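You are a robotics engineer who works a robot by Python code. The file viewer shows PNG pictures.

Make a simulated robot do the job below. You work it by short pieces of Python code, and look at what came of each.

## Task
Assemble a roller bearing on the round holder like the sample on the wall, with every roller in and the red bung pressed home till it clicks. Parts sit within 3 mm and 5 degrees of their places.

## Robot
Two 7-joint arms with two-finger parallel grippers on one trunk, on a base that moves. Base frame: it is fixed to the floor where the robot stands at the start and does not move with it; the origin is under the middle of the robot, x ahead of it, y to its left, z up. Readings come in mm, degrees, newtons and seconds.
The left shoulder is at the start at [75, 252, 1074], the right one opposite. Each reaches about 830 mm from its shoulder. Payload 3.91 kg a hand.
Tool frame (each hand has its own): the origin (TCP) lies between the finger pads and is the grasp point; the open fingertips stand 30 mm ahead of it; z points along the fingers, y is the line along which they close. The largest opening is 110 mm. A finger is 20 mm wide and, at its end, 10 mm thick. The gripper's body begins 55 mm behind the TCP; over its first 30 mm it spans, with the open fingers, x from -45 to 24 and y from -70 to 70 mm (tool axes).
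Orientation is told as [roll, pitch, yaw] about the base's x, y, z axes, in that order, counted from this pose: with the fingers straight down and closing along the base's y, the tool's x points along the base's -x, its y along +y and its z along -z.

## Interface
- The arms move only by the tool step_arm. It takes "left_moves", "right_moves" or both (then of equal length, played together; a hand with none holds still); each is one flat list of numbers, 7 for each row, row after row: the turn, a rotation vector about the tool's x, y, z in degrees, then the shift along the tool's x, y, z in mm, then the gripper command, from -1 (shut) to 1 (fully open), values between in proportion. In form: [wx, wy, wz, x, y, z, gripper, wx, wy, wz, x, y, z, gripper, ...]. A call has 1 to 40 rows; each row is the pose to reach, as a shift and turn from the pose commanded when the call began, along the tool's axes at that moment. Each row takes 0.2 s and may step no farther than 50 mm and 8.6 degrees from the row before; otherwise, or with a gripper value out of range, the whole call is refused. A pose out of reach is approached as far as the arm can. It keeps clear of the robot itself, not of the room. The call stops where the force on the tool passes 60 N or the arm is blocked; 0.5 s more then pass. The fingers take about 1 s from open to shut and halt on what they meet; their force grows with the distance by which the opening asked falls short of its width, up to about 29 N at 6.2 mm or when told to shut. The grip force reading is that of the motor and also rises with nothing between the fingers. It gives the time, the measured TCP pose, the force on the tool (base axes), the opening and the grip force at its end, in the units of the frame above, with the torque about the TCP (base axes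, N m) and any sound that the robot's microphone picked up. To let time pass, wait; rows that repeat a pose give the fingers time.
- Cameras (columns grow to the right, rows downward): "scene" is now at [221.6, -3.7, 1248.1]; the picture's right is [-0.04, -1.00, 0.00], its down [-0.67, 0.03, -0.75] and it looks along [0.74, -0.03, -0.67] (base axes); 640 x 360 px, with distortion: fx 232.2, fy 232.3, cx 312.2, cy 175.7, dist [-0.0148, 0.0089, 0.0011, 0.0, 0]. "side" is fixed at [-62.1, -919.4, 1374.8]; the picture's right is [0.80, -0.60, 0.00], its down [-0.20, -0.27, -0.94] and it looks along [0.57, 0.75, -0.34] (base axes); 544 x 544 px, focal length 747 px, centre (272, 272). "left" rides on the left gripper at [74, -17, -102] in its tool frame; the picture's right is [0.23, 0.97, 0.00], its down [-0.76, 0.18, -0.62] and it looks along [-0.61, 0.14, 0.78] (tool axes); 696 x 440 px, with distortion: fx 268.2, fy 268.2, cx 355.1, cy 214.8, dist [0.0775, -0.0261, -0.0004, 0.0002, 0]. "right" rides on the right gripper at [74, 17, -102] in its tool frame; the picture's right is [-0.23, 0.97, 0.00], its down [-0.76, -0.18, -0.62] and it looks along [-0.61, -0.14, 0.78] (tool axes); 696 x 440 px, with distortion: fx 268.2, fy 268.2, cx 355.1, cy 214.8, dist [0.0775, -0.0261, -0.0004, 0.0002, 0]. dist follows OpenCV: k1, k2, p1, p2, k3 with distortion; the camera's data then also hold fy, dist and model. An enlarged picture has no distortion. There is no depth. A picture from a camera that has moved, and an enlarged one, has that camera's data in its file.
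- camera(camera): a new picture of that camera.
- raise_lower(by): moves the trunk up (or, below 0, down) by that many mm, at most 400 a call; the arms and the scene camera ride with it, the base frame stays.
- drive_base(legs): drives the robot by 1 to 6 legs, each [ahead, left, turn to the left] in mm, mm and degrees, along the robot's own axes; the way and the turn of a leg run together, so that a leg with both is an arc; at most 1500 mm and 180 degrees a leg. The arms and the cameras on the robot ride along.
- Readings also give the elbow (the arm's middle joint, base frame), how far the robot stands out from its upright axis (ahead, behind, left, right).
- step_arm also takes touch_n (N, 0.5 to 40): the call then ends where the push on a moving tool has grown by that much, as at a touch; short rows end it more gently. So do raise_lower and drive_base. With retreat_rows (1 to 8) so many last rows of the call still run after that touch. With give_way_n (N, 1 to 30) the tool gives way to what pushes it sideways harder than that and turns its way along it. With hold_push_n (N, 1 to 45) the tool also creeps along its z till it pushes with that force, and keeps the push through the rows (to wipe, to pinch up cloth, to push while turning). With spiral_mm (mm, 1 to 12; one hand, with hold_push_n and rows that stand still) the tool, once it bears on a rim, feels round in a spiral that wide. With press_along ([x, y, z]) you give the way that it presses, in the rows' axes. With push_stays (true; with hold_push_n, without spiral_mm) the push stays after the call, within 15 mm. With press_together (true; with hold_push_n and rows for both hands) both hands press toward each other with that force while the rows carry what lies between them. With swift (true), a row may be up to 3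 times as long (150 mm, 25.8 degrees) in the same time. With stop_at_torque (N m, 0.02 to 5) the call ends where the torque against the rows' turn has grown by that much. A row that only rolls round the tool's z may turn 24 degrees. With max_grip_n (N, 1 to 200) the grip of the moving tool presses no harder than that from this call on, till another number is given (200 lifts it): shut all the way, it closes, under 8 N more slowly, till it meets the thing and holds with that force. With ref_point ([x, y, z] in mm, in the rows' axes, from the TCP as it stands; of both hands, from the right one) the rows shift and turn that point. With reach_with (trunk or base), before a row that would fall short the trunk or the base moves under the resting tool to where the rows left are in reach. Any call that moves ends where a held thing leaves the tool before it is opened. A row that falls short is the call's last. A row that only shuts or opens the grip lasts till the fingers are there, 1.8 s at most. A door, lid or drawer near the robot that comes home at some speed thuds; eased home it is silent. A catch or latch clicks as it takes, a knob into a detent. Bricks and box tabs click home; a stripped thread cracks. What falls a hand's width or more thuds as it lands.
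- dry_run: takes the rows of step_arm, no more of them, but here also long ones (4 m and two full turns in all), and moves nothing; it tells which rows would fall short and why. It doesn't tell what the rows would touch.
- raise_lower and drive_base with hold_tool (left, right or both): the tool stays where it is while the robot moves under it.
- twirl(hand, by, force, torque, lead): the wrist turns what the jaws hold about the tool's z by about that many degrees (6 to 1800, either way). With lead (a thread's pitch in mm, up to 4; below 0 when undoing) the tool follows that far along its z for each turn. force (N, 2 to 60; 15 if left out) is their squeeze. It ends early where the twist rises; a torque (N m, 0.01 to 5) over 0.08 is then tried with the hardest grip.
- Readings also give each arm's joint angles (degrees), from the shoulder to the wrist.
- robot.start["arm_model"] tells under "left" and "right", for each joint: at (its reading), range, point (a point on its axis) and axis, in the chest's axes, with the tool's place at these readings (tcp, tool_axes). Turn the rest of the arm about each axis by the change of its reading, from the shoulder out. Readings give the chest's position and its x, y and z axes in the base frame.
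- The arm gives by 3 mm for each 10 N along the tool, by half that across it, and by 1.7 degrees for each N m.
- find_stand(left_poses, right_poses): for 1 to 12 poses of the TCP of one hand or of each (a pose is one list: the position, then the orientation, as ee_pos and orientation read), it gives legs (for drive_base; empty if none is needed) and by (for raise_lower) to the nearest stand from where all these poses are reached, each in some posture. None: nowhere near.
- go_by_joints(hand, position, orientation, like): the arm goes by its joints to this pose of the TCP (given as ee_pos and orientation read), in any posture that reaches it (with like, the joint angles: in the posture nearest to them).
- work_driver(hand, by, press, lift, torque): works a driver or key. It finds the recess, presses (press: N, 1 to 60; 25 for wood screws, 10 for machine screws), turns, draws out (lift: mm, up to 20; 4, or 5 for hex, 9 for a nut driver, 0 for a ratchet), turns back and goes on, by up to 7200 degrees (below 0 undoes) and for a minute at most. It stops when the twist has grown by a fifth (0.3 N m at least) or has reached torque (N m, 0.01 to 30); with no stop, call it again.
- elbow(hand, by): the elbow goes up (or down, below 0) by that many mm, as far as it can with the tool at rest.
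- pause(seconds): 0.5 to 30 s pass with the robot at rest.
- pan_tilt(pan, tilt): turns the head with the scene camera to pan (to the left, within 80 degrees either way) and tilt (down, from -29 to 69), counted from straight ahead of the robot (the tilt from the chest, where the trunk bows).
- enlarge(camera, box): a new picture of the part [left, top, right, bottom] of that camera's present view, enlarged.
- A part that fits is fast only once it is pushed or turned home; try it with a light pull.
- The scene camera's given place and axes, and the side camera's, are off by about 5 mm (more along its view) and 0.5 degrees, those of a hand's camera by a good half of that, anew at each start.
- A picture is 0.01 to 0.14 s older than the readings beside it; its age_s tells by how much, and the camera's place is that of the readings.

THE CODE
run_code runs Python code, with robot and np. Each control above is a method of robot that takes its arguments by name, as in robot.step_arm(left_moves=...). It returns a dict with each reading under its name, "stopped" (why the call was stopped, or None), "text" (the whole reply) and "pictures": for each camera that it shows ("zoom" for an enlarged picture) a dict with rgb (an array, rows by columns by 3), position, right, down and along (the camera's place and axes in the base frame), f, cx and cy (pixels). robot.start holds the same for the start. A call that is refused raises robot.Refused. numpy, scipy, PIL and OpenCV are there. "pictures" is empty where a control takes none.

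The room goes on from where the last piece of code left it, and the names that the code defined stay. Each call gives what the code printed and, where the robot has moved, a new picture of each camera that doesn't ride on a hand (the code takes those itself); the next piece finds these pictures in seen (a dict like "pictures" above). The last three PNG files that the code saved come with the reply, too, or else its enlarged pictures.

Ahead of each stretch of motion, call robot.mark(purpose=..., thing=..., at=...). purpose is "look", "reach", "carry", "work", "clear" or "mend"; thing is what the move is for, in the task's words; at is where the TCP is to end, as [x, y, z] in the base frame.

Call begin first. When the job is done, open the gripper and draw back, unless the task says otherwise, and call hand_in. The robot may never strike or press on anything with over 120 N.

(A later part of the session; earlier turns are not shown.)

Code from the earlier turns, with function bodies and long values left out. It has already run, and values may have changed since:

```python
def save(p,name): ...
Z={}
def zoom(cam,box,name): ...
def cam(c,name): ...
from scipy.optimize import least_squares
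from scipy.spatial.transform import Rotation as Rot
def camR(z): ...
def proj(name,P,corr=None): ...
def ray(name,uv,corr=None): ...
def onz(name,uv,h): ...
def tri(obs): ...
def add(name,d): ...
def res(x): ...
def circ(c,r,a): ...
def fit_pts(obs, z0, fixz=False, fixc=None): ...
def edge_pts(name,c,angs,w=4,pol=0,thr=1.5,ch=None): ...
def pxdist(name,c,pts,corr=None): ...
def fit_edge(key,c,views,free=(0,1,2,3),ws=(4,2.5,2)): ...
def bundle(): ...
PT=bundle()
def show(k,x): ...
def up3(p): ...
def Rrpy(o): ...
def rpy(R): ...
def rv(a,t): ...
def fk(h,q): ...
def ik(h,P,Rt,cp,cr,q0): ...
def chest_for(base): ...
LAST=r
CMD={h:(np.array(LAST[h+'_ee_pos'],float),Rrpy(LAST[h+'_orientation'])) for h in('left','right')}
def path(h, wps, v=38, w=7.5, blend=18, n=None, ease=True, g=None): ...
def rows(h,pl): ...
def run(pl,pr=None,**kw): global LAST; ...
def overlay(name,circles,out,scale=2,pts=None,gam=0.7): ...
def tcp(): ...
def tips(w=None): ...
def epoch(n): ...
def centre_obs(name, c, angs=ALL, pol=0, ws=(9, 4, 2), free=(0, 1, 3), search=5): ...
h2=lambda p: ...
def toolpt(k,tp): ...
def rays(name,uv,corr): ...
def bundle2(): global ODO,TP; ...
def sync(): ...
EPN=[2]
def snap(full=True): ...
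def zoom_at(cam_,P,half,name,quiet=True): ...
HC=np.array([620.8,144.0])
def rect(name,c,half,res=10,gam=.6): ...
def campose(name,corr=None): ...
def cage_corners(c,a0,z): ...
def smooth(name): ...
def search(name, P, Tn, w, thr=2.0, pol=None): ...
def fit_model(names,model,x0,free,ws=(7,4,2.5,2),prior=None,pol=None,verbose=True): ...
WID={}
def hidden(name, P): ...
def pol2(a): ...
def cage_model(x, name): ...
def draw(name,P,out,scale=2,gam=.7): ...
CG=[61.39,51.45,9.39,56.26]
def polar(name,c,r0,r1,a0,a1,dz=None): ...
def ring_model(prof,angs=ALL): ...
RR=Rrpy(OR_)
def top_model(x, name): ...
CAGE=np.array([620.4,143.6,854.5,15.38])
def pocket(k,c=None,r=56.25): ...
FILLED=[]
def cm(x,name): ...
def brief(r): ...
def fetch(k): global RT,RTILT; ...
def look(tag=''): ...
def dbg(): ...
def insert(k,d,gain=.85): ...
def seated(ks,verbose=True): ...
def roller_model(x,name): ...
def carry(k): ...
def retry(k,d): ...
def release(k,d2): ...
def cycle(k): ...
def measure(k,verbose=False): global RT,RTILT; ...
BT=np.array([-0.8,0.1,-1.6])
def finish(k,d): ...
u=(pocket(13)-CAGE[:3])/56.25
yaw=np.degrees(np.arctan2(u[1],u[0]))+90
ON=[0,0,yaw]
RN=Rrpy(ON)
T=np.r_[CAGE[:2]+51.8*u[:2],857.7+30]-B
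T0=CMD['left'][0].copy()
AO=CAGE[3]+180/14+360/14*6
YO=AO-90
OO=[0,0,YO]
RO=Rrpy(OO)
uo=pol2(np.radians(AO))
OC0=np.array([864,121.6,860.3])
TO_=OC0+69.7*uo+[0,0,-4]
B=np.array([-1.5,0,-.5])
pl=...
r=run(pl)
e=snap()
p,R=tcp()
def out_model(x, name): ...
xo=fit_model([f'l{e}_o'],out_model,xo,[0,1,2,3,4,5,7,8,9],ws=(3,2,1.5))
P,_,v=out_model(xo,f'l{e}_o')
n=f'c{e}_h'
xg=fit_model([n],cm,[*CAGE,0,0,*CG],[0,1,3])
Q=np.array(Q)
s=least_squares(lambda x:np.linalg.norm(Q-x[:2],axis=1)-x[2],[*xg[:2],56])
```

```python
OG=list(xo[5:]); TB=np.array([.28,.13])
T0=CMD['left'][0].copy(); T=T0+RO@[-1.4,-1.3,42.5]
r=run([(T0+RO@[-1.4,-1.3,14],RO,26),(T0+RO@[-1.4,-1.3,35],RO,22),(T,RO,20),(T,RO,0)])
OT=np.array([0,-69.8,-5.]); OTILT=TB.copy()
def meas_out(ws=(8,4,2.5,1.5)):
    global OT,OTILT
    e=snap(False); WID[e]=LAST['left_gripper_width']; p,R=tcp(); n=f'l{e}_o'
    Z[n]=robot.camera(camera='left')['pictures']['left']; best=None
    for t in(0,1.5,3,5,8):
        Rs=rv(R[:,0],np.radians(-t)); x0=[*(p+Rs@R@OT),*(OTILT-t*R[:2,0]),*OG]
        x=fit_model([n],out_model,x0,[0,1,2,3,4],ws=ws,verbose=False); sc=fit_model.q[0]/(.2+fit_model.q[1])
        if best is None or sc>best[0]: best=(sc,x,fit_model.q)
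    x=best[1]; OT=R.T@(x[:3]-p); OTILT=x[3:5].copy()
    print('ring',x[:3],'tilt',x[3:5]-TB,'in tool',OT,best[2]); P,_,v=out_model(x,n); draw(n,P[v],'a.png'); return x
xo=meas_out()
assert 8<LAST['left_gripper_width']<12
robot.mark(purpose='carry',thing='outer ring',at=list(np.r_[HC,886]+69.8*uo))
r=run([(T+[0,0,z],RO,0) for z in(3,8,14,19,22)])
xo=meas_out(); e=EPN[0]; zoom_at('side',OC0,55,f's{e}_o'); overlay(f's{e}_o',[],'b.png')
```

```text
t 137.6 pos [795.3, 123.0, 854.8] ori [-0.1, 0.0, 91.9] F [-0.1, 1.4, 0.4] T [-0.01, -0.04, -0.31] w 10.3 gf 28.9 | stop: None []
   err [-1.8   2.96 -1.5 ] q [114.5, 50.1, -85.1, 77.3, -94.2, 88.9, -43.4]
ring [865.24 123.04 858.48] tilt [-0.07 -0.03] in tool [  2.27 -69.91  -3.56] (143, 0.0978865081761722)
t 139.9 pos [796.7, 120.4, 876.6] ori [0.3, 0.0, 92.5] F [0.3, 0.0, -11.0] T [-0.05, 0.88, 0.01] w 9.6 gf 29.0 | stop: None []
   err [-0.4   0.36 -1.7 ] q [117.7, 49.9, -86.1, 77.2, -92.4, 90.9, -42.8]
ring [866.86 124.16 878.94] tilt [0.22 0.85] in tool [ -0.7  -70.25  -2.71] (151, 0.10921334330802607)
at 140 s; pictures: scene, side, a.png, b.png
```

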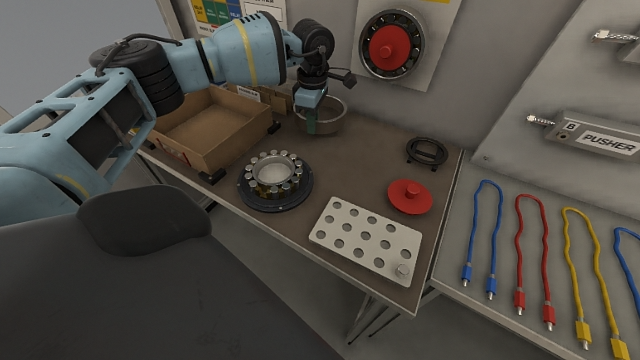

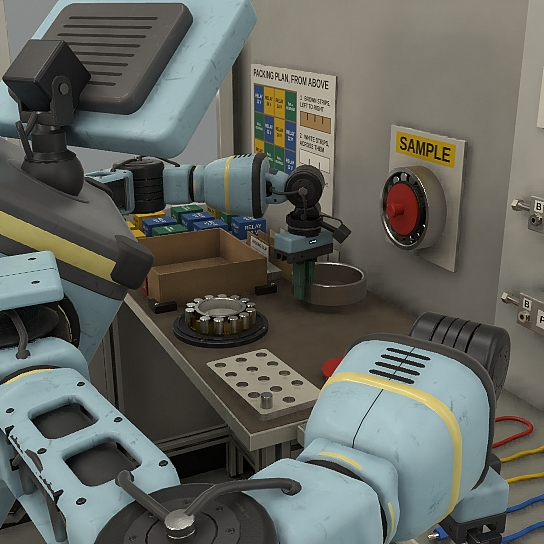

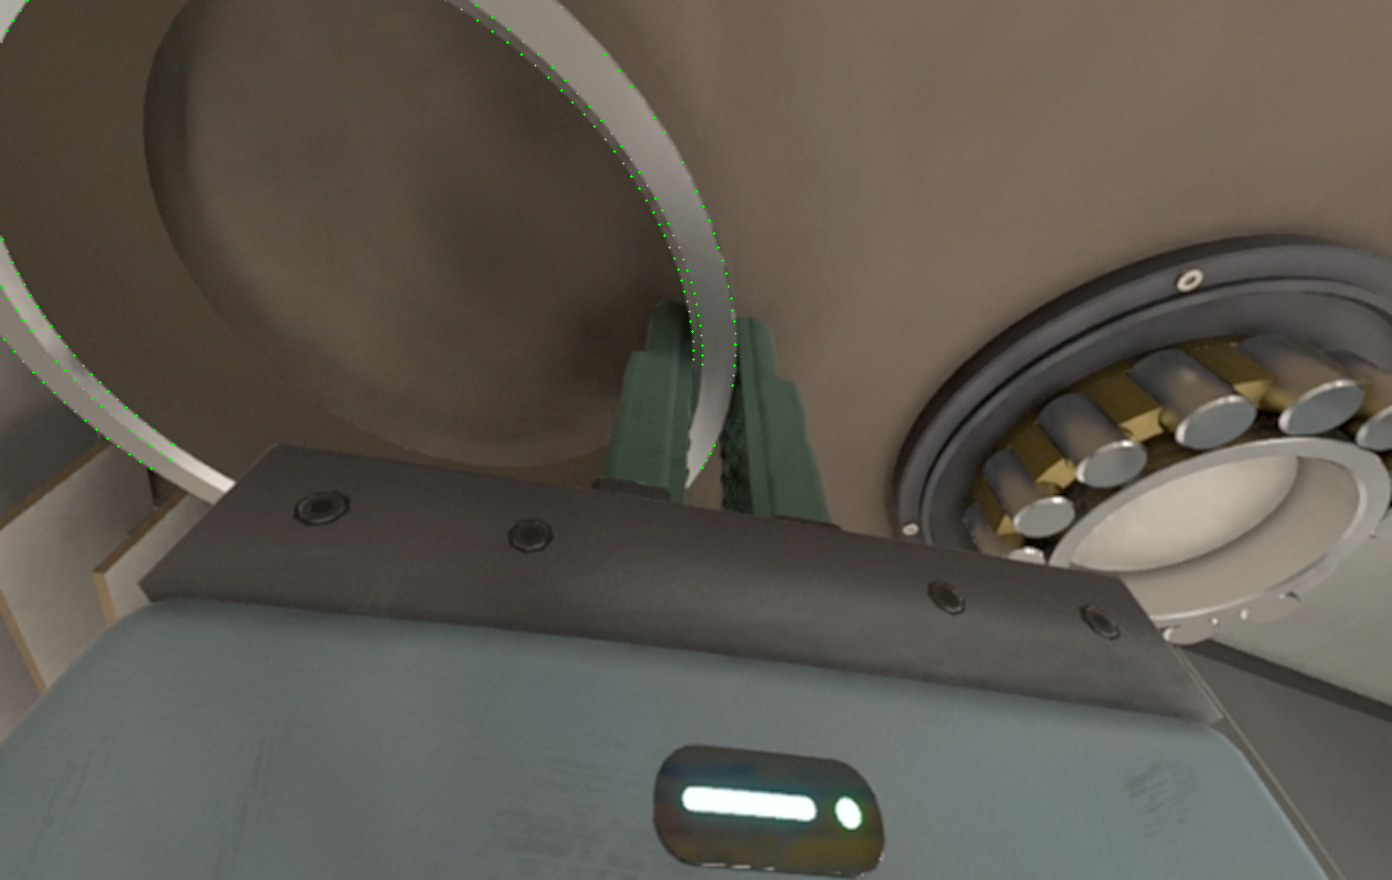

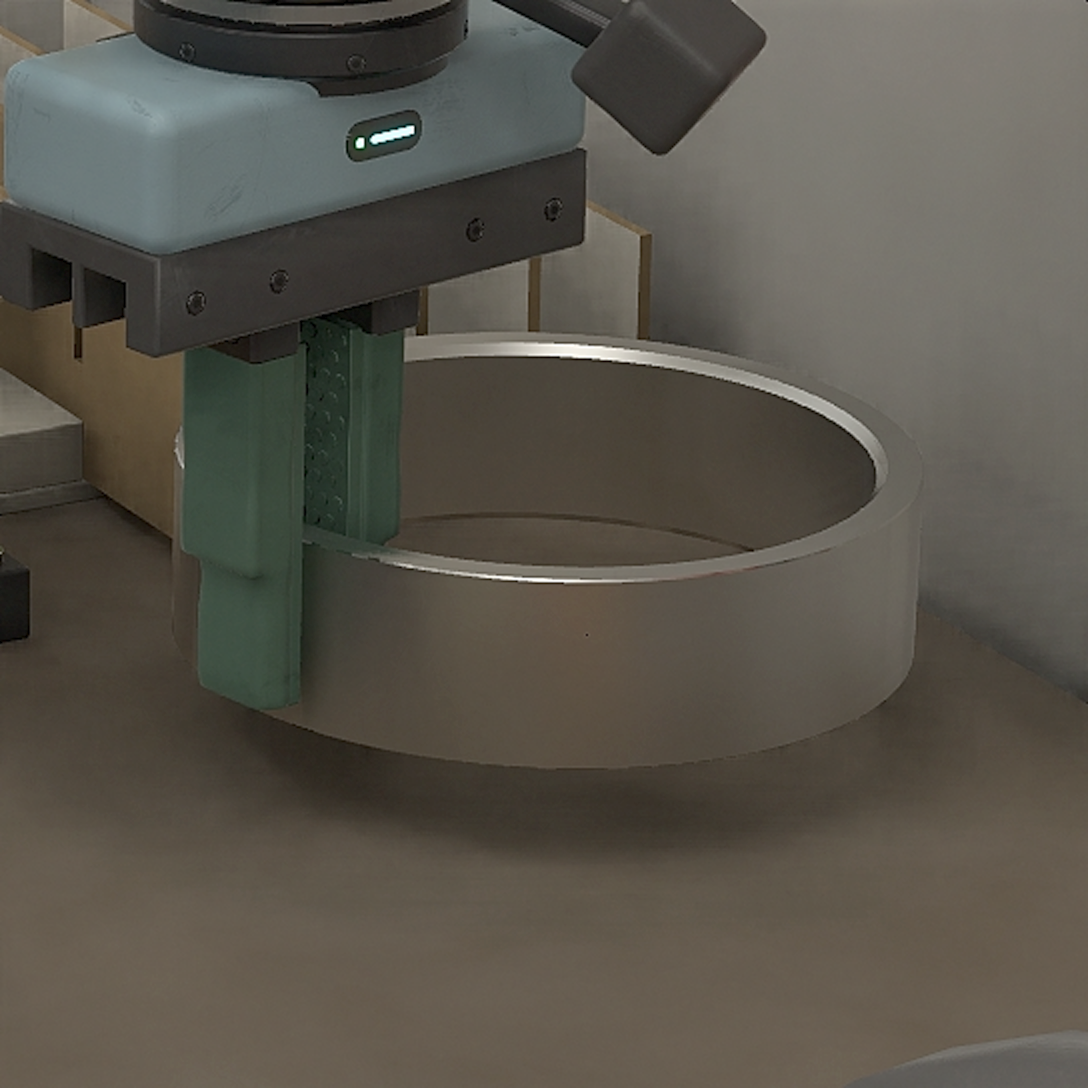

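```python
T0=CMD['left'][0].copy(); RO2=Rot.from_rotvec(np.radians([-.15,-.85,0])).as_matrix()@RO
B=np.array([-2.0,0,-1.2]); H=np.array([620.7,143.7,868+39.5])-RO2@OT-B
pl=path('left',[(T0+[-3,0,36],RO2),(np.r_[(T0[:2]+H[:2])/2+[0,-6],H[2]+18],RO2),(H+[0,0,14],RO2),(H,RO2)],v=18,blend=16)
print(H,len(pl),robot.dry_run(left_moves=rows('left',pl))['text'])
r=run(pl); OTILT=TB.copy()
xo=meas_out(); e=EPN[0]; look()
```

```text
[552.6  139.96 904.96] 18 every row is in reach
t 143.9 pos [552.8, 138.9, 905.2] ori [-0.9, 0.2, 92.5] F [0.5, 0.1, -12.1] T [-0.03, 0.9, 0.02] w 9.7 gf 29.5 | stop: None []
   err [ 0.2  -1.06  0.24] q [117.4, 76.8, -82.1, 137.3, -88.5, 93.1, -9.4]
ring [623.05 142.84 908.9 ] tilt [ 0.11 -0.2 ] in tool [ -0.86 -70.41  -2.59] (143, 0.14999735373808504)
at 144 s; pictures: scene, side, a.png, look.png
```

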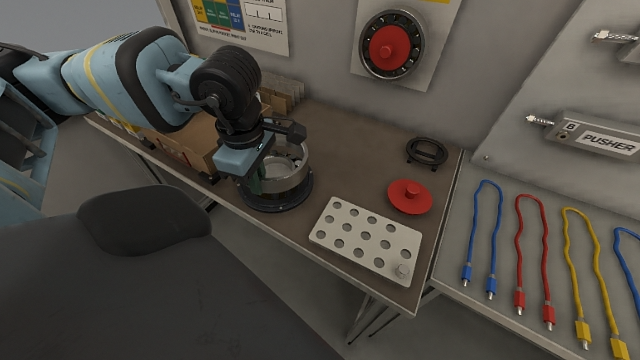

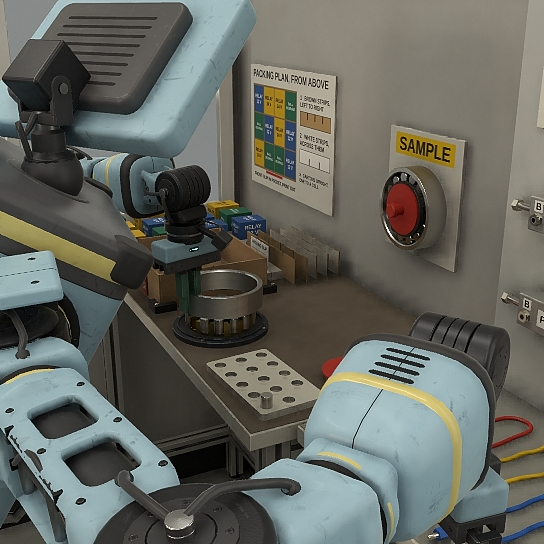

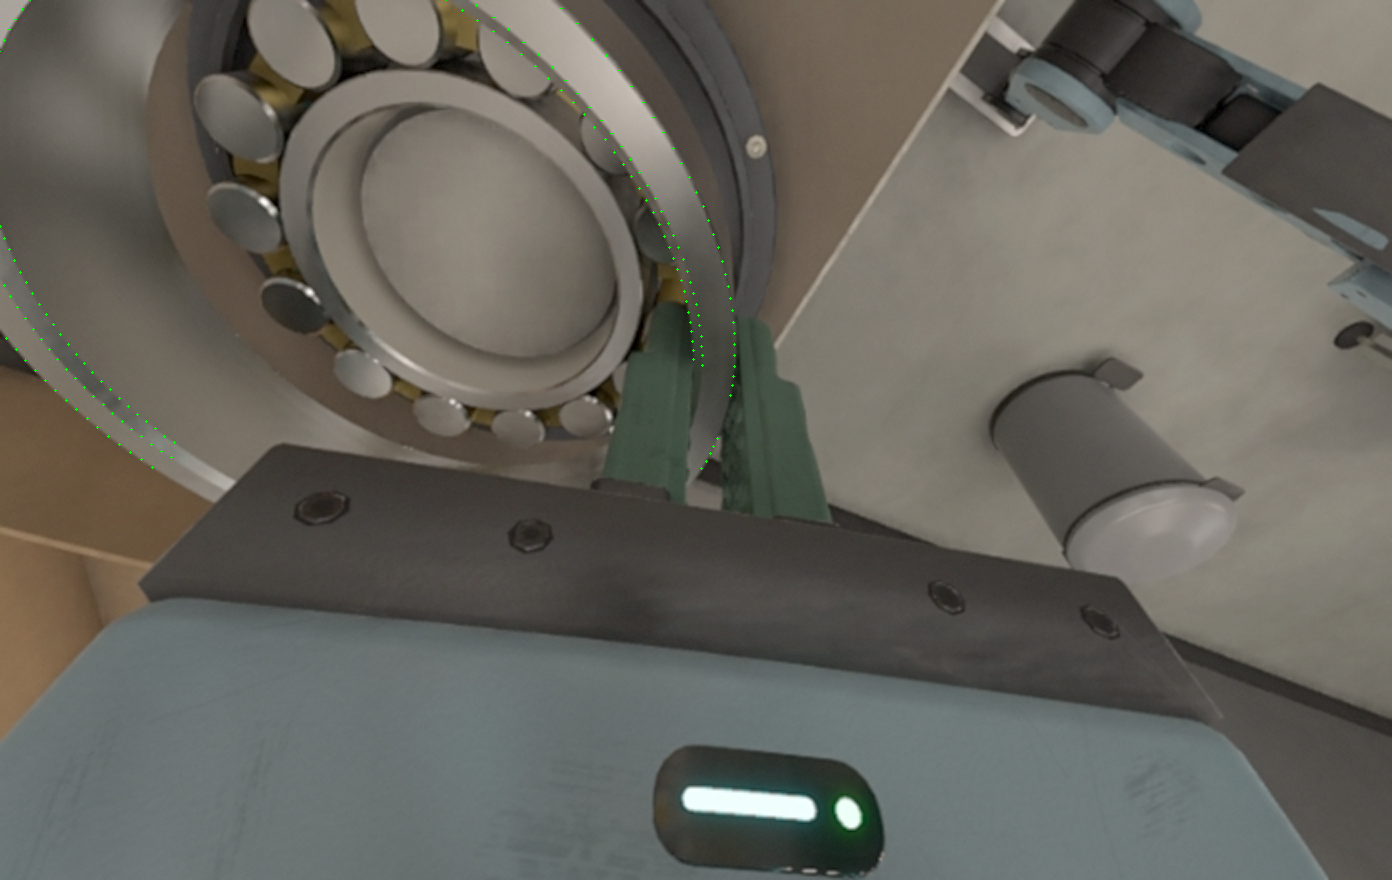

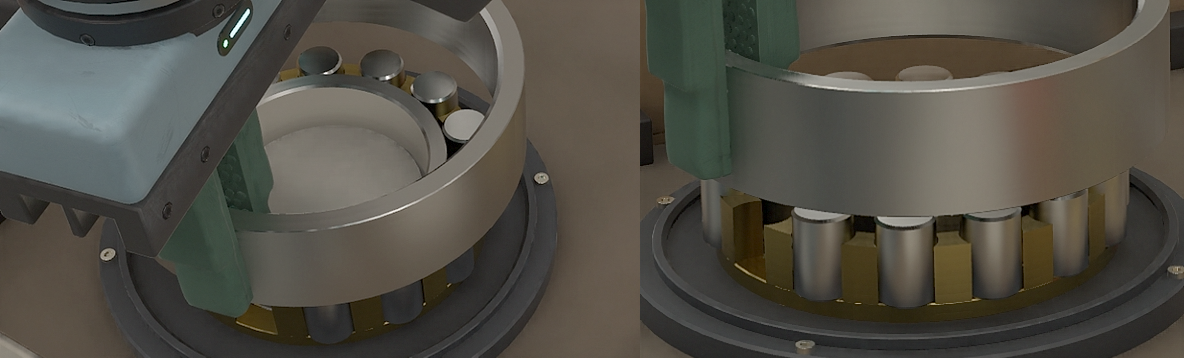

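```python
IG=[41.15,39.95,1.2,46.6,.2]
def meas_in(e,show=True):
    n=f'l{e}_i'; zoom_at('left',np.r_[HC,860],140,n); best=None
    for dx in(-1.5,0,1.5):
        for dy in(-1.5,0,1.5):
            x=fit_model([n],ring_model([(37.0,0)]),[620.7+dx,144+dy,844,*TB],[0,1,2],ws=(6,3,1.5),verbose=False); sc=fit_model.q[0]/(.2+fit_model.q[1])
            if best is None or sc>best[0]: best=(sc,x,fit_model.q)
    xb=best[1]; x=fit_model([n],out_model,[*xb[:3]+[0,0,19.2],*TB,*IG],[0,1,2],ws=(3,2,1.5),verbose=False)
    print('boss',xb[:3],best[2],'inner',x[:3],fit_model.q)
    if show: P,_,v=out_model(x,n); draw(n,P[v],'b.png')
    return x
xi=meas_in(e)
ax=Rot.from_rotvec(np.radians([*TB,0])).apply([0,0,1.]); ao=Rot.from_rotvec(np.radians([*xo[3:5],0])).apply([0,0,1.])
bot=xo[:3]-39.5*ao; d=xi[:3]-bot; print('to inner ring',d-ax*d[2],d[2])
zoom_at('side',np.r_[HC,880],56,f's{e}_o'); zoom_at('scene',np.r_[HC,880],70,f'c{e}_o')
for n in 'sc': fit_model([f'{n}{e}_o'],out_model,[*(xo[:3]-xi[:3]+[620.8,143.8,863.5]),0,0,*OG],[0,1])
```

```text
boss [620.56 144.33 844.17] (68, 0.19558295067484854) inner [620.56 144.17 863.37] (477, 0.34074682992595096)
to inner ring [-2.52  1.03 -0.  ] -6.032963304745067
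['s74_o'] [623.34 143.07 909.03   0.     0.    67.43  65.4    2.08  74.47   0.09] n [283] med 0.32
['c74_o'] [622.33 142.52 909.03   0.     0.    67.43  65.4    2.08  74.47   0.09] n [100] med 0.53
at 144 s; pictures: b.png
```

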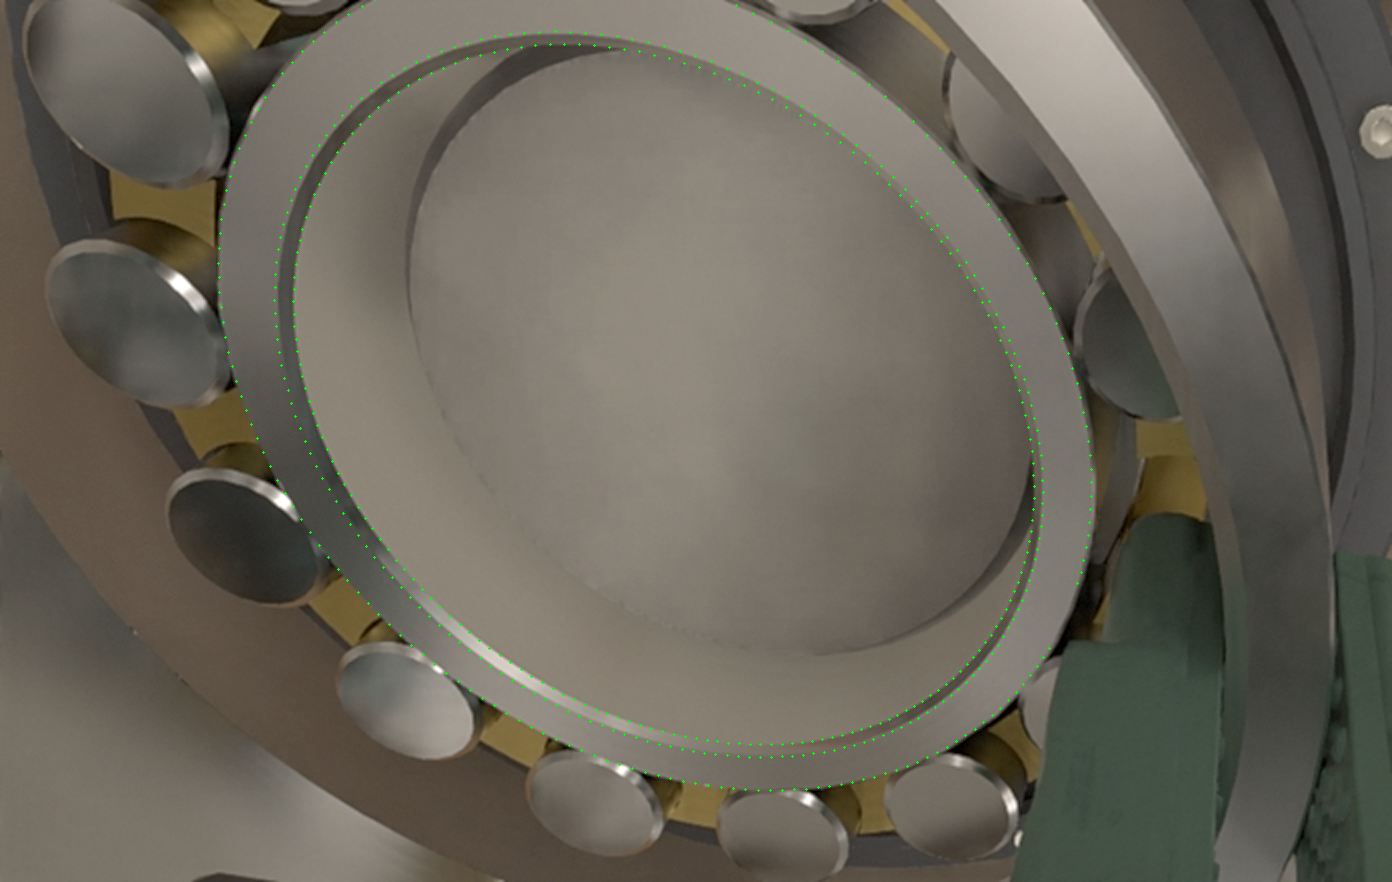

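```python
def out_off():
    global xo,xi
    xo=meas_out(ws=(4,2.5,1.5)); xi=meas_in(EPN[0]); ao=Rot.from_rotvec(np.radians([*xo[3:5],0])).apply([0,0,1.])
    d=xi[:3]-(xo[:3]-39.5*ao); dl=d-ax*d[2]; tip=tcp()[0][2]-xi[2]+863.5-30; print('to inner ring',dl[:2],'bottom below inner top',d[2].round(2),'tip z',tip.round(1)); return dl,tip
T0=CMD['left'][0].copy(); dd=np.array([-2.3,1.0,0])
r=run([(T0+dd+[0,0,-3],RO2,0),(T0+dd+[0,0,-7],RO2,0)],touch_n=8)
dl,tip=out_off()
```

```text
t 144.6 pos [547.9, 139.0, 897.9] ori [-0.9, 0.1, 92.6] F [-0.2, -0.1, -12.8] T [-0.04, 0.85, 0.01] w 9.7 gf 29.0 | stop: None []
   err [-2.4  -1.96 -0.06] q [116.4, 77.2, -82.6, 138.2, -89.7, 92.3, -8.9]
ring [618.21 142.72 901.45] tilt [ 0.13 -0.06] in tool [ -0.52 -70.45  -2.45] (141, 0.1396454858524466)
boss [619.87 143.71 843.63] (68, 0.14833981014502468) inner [619.91 143.63 862.88] (464, 0.2984831313089391)
to inner ring [1.76 0.64] bottom below inner top 0.93 tip z 868.5
at 145 s; pictures: scene, side, a.png, b.png
```

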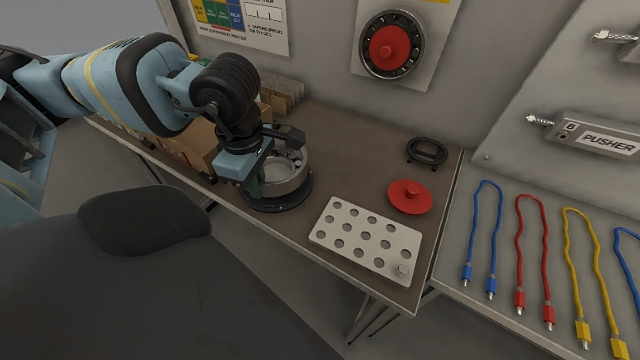

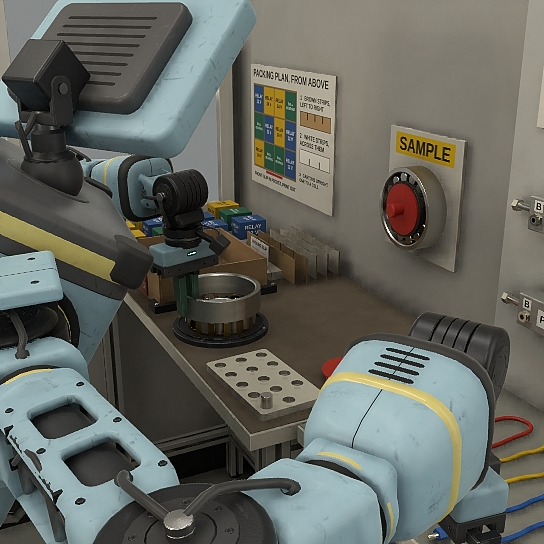

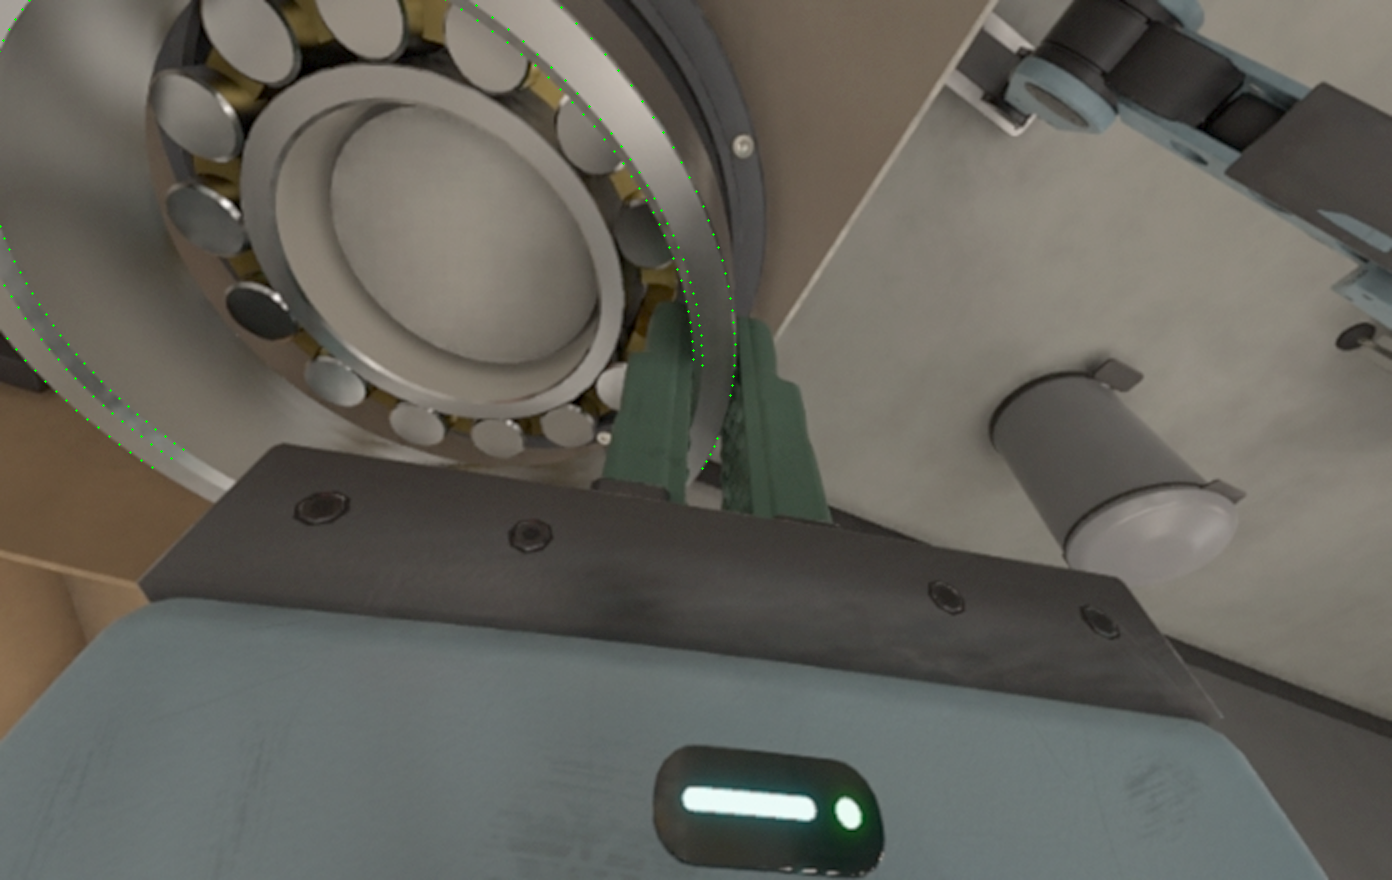

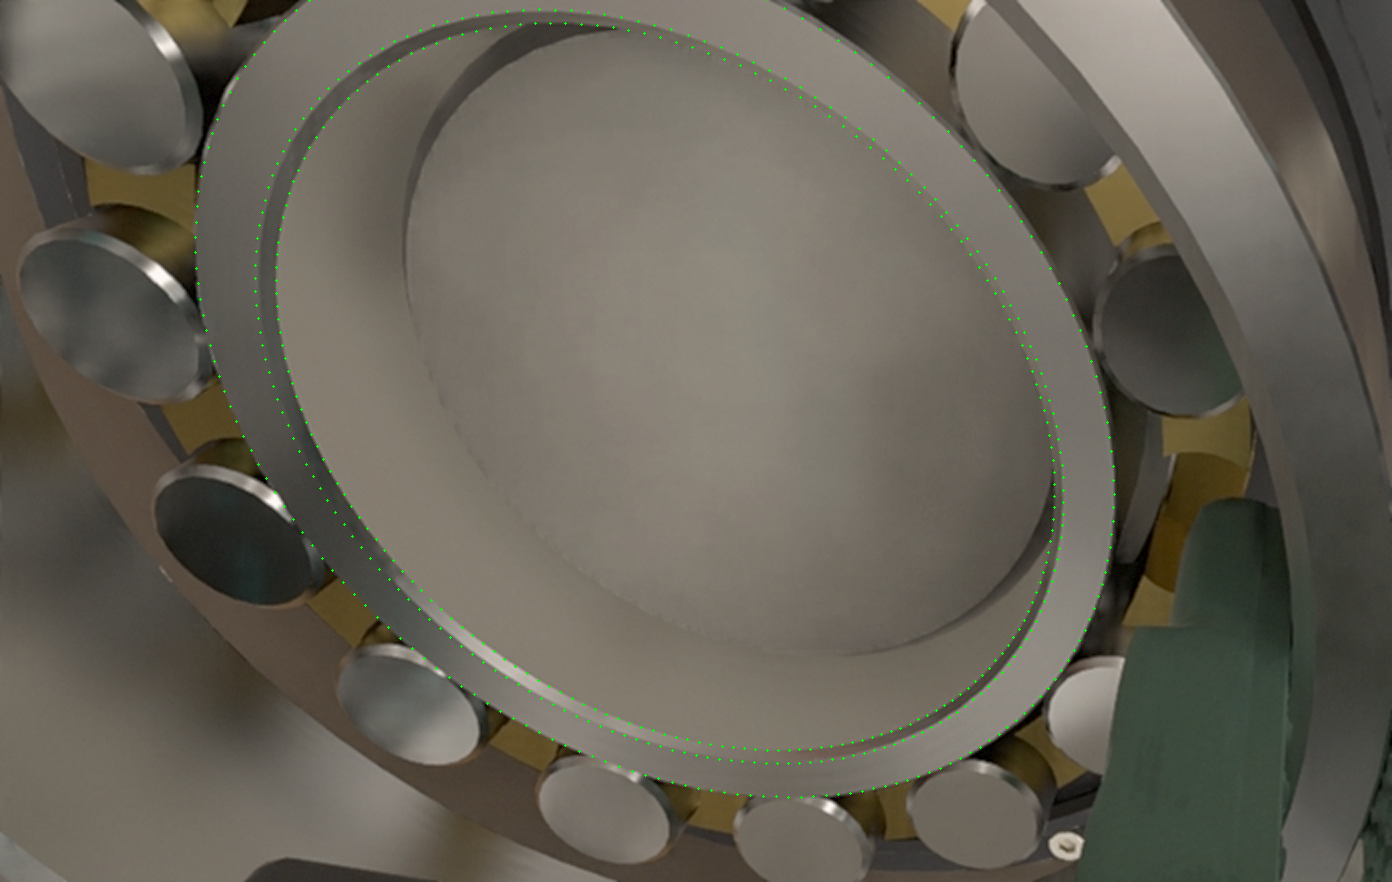

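```python
T0=CMD['left'][0].copy(); dd=np.array([1.4,0.6,0])
r=run([(T0+dd+[0,0,z],RO2,0) for z in(-.4,-2,-4,-8,-12.3)],touch_n=8)
tip0=tip; dl,tip=out_off()
if r['stopped']: CMD['left']=(T0+dd+[0,0,tip-tip0],RO2)
look()
```

```text
t 145.9 pos [549.7, 141.7, 885.4] ori [-0.9, 0.2, 92.5] F [1.2, -0.1, -12.6] T [-0.05, 0.84, 0.0] w 9.7 gf 29.0 | stop: None []
   err [-2.    0.14 -0.26] q [114.6, 77.5, -83.5, 138.0, -91.9, 90.8, -9.4]
ring [619.87 145.55 889.5 ] tilt [0.15 0.05] in tool [ -0.77 -70.33  -3.  ] (141, 0.17362316874727288)
boss [620.45 145.41 843.94] (65, 0.1555860536565916) inner [620.44 145.26 863.25] (445, 0.25085691881244815)
to inner ring [ 0.65 -0.52] bottom below inner top 13.25 tip z 855.6
at 146 s; pictures: scene, side, a.png, b.png, look.png
```

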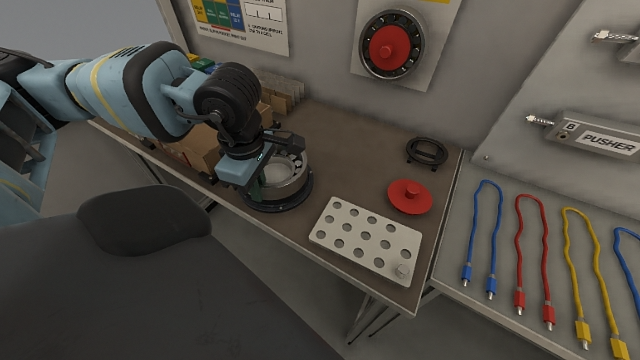

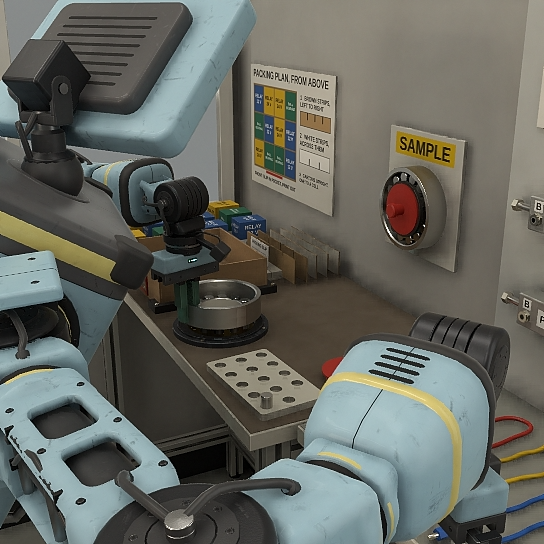

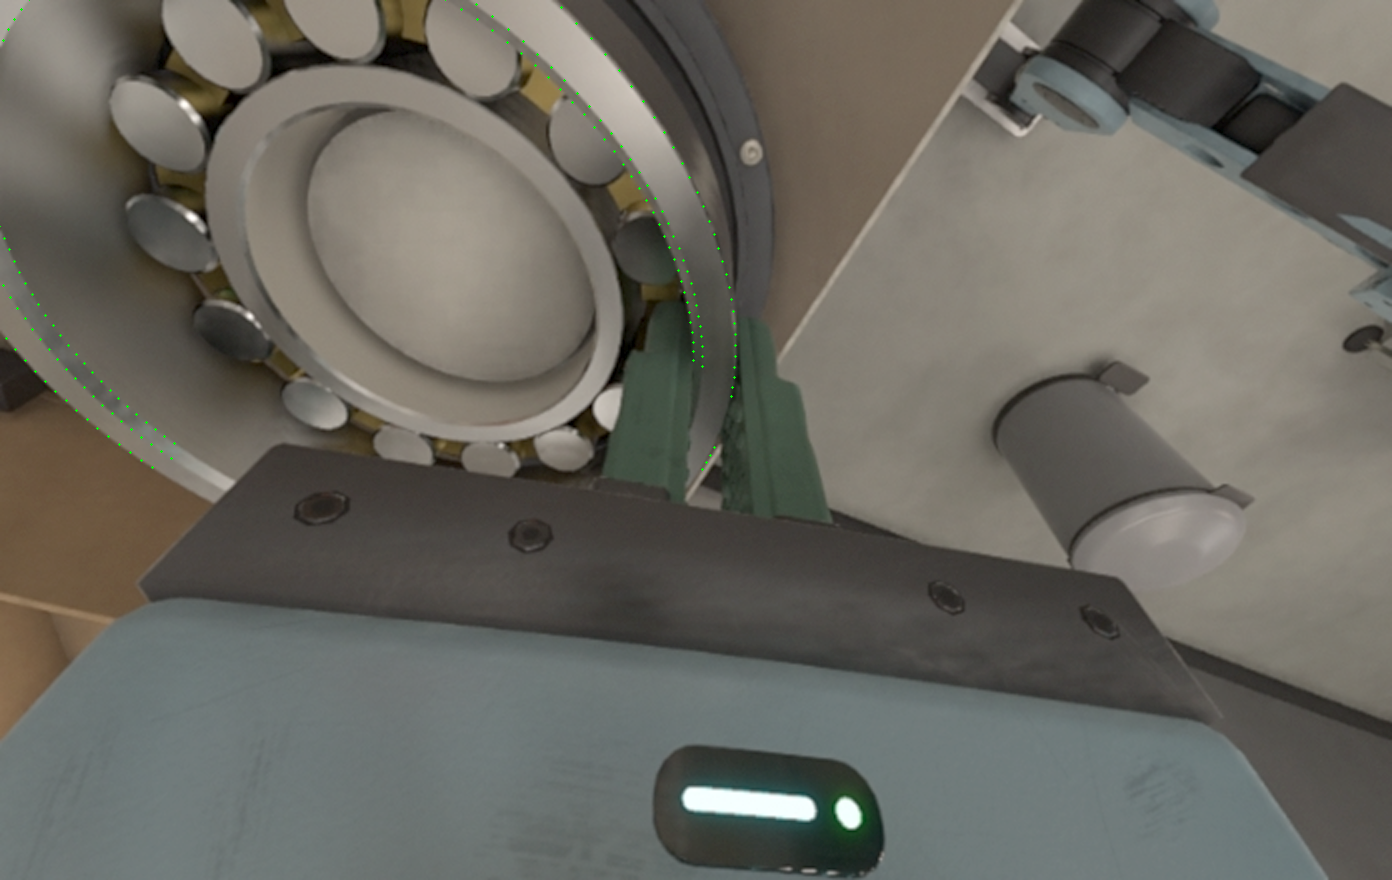

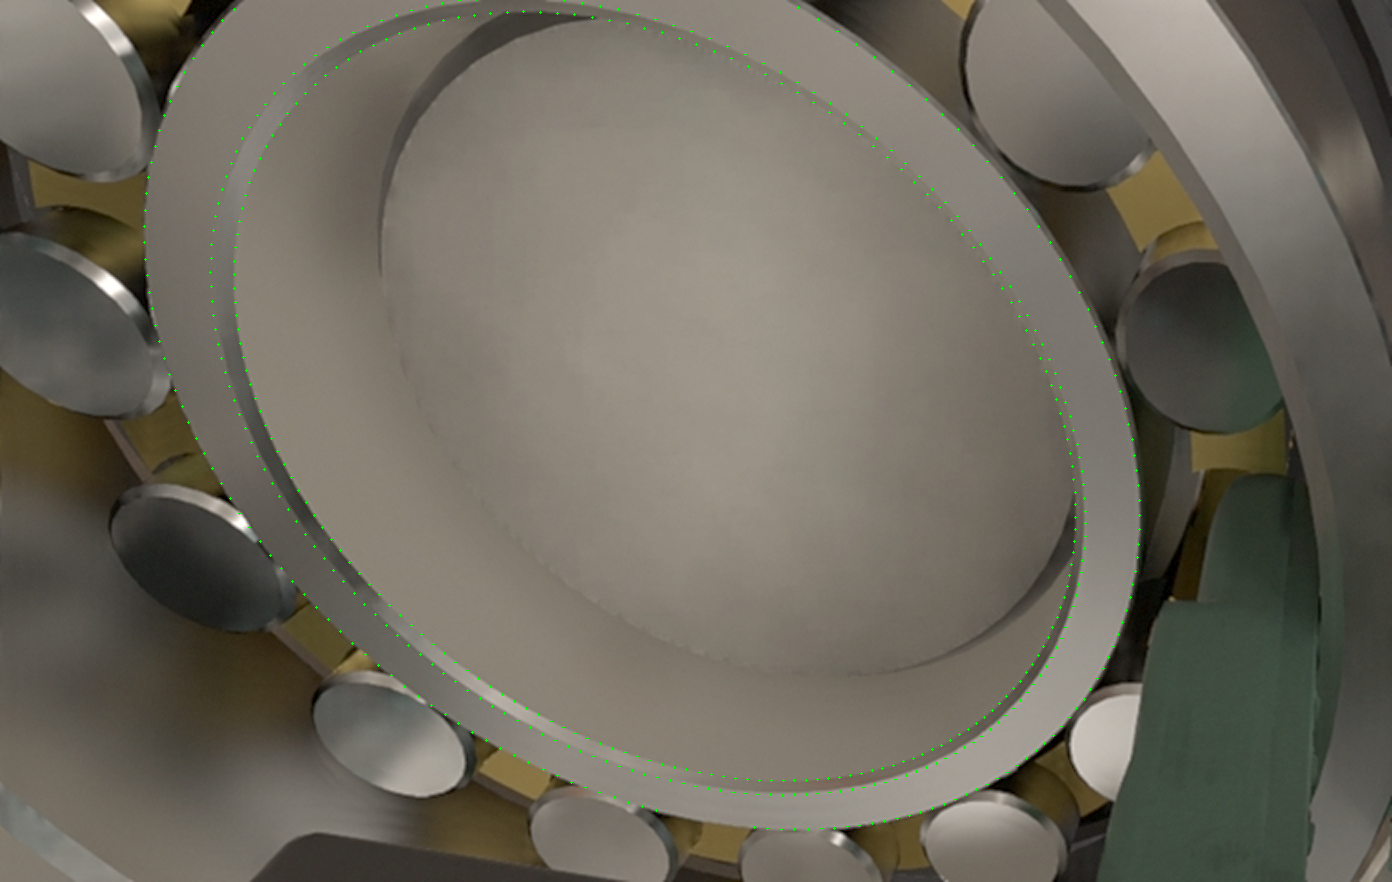

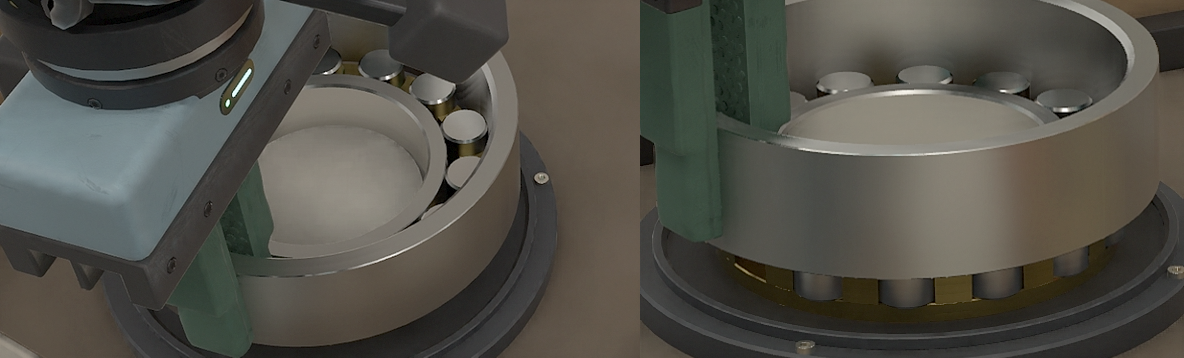

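```python
T0=CMD['left'][0]+[0.4,-0.3,0]
robot.mark(purpose='clear',thing='outer ring',at=list(T0))
r=run([(T0,RO2,16.5)])
e=snap(); WID[e]=LAST['left_gripper_width']; look()
x=fit_model([f'l{e}'],out_model,[*xi[:3]+[0,0,6.5],*TB,*OG],[0,1,2,3,4]); xi=meas_in(e,False); print(x[:3]-xi[:3])
```

```text
t 147.4 pos [550.1, 141.3, 883.8] ori [-0.9, 0.2, 92.5] F [-0.3, -0.5, 0.6] T [-0.02, -0.01, -0.02] w 17.0 gf 0.1 | stop: None []
   err [-2.    0.04 -1.86] q [114.3, 77.5, -83.5, 137.7, -92.1, 90.6, -9.7]
['l77'] [620.01 143.77 868.53   0.17   0.06  67.43  65.4    2.08  74.47   0.09] n [239] med 0.1
boss [619.85 144.38 843.2 ] (67, 0.14042715007852707) inner [620.2  144.32 862.43] (389, 0.41713938137234596)
[-0.19 -0.55  6.09]
at 147 s; pictures: scene, side, l77.png, look.png
```

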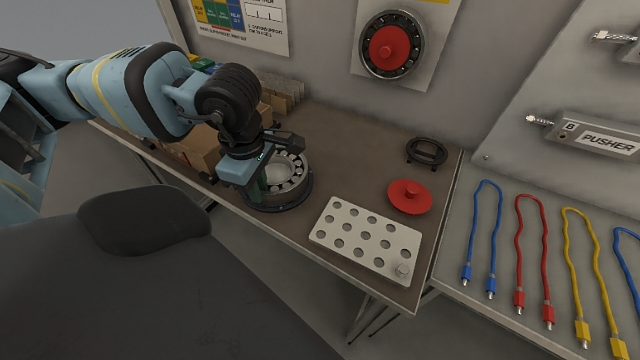

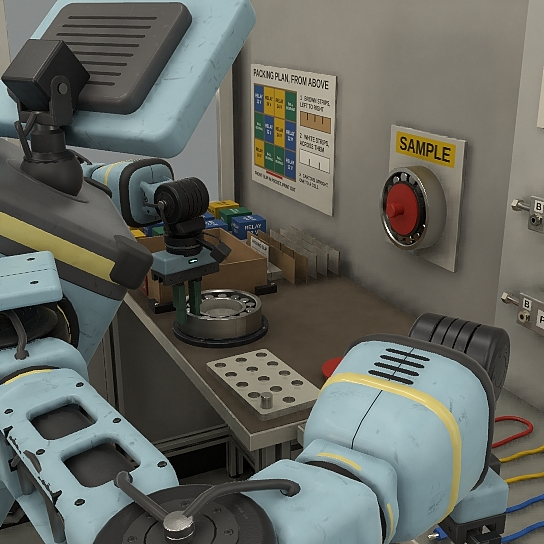

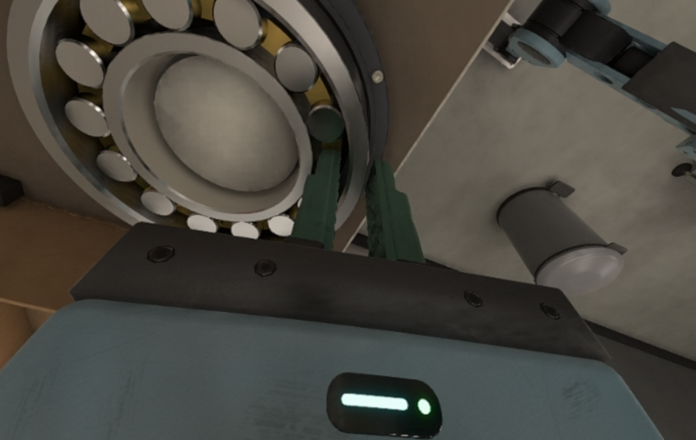

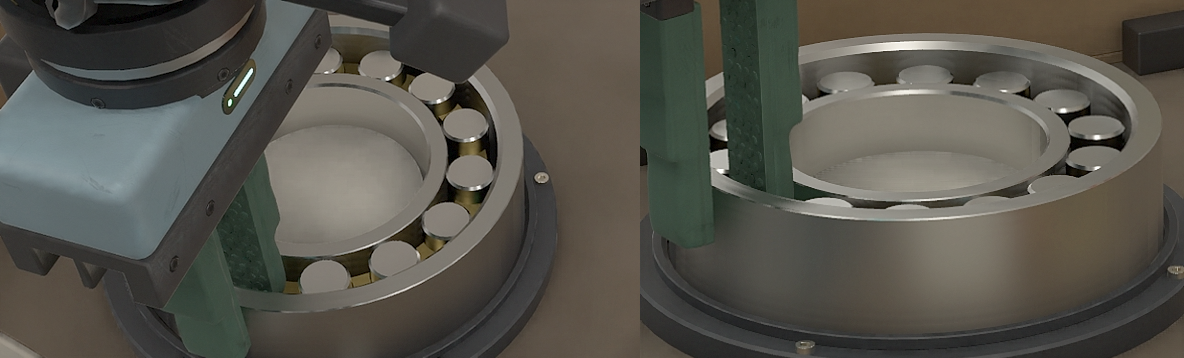

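```python
_cm=cm
def cm(x,name):
    P,T,v=_cm(x,name)
    if name is not None:
        pc=campose(name)[0]; q=(P+(pc-P)*((x[2]+14-P[:,2])/(pc[2]-P[:,2]))[:,None])[:,:2]; v&=np.linalg.norm(q-x[:2],axis=1)<64.5
    return P,T,v
zoom_at('left',np.r_[HC,855]+20*uo,150,f'l{e}_c')
xg=fit_model([f'l{e}_c'],cm,[*xi[:3]-[0,0,9],15.3,*TB,*CG],[0,1,2,3],ws=(4,2.5,2)); print(xg[:3]-xi[:3]); P,_,v=cm(xg,f'l{e}_c'); draw(f'l{e}_c',P[v],'a.png')
T0=CMD['left'][0].copy(); T=np.r_[PT['04'][:2],849.45+22.5]-BT
robot.mark(purpose='reach',thing='roller',at=list(T))
pl=path('left',[(T0+[0,0,34],RO2,16.5),(np.r_[(T0[:2]+T[:2])/2+[15,0],930],[0,0,42],28),(T+[0,4,36],RR,28),(T+[0,0,13],RR,28)],v=24,w=8,blend=10)
print(len(pl),robot.dry_run(left_moves=rows('left',pl))['text'],pl[0][0]-T0,pl[1][0]-T0,rpy(pl[1][1]))
r=run(pl); e=snap(False); WID[e]=LAST['left_gripper_width']; p,R=tcp(); n=f'l{e}_z'
zoom_at('left',PT['04'],58,n); roller_model.cp=campose(n)[0]; roller_model.top=True
c=centre_obs(n,np.r_[PT['04'],8.08],search=3.5); y=fit_model([n],roller_model,[*c[:3],0,-.1,26.05],[0,1,2],ws=(3,2,1.5)); rt=R.T@(y[:3]-p); print(rt); look()
```

```text
['l77_c'] [576.78  82.51 964.66 -72.72   0.28   0.13  61.39  51.45   9.39  56.26] n [5] med 0.02
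[-43.42 -61.81 102.23]
16 every row is in reach [ 0.    0.   13.12] [-0.19 -3.7  33.41] [-0.83  0.18 91.49]
t 151.0 pos [505.4, -152.1, 886.5] ori [0.3, 0.0, -7.6] F [-1.0, -0.3, 0.5] T [-0.01, -0.01, -0.04] w 28.1 gf 0.1 | stop: None []
   err [-1.75 -0.04 -0.05] q [118.0, 19.2, -87.3, 113.8, -92.1, 93.0, -75.5]
l78_z [ 505.64 -151.85  849.36    8.15] n [115] med 0.16
['l78_z'] [ 505.05 -151.91  850.45    0.     -0.1    26.05] n [94] med 0.12
[ 0.37 -0.04 36.05]
at 151 s; pictures: scene, side, a.png, look.png
```

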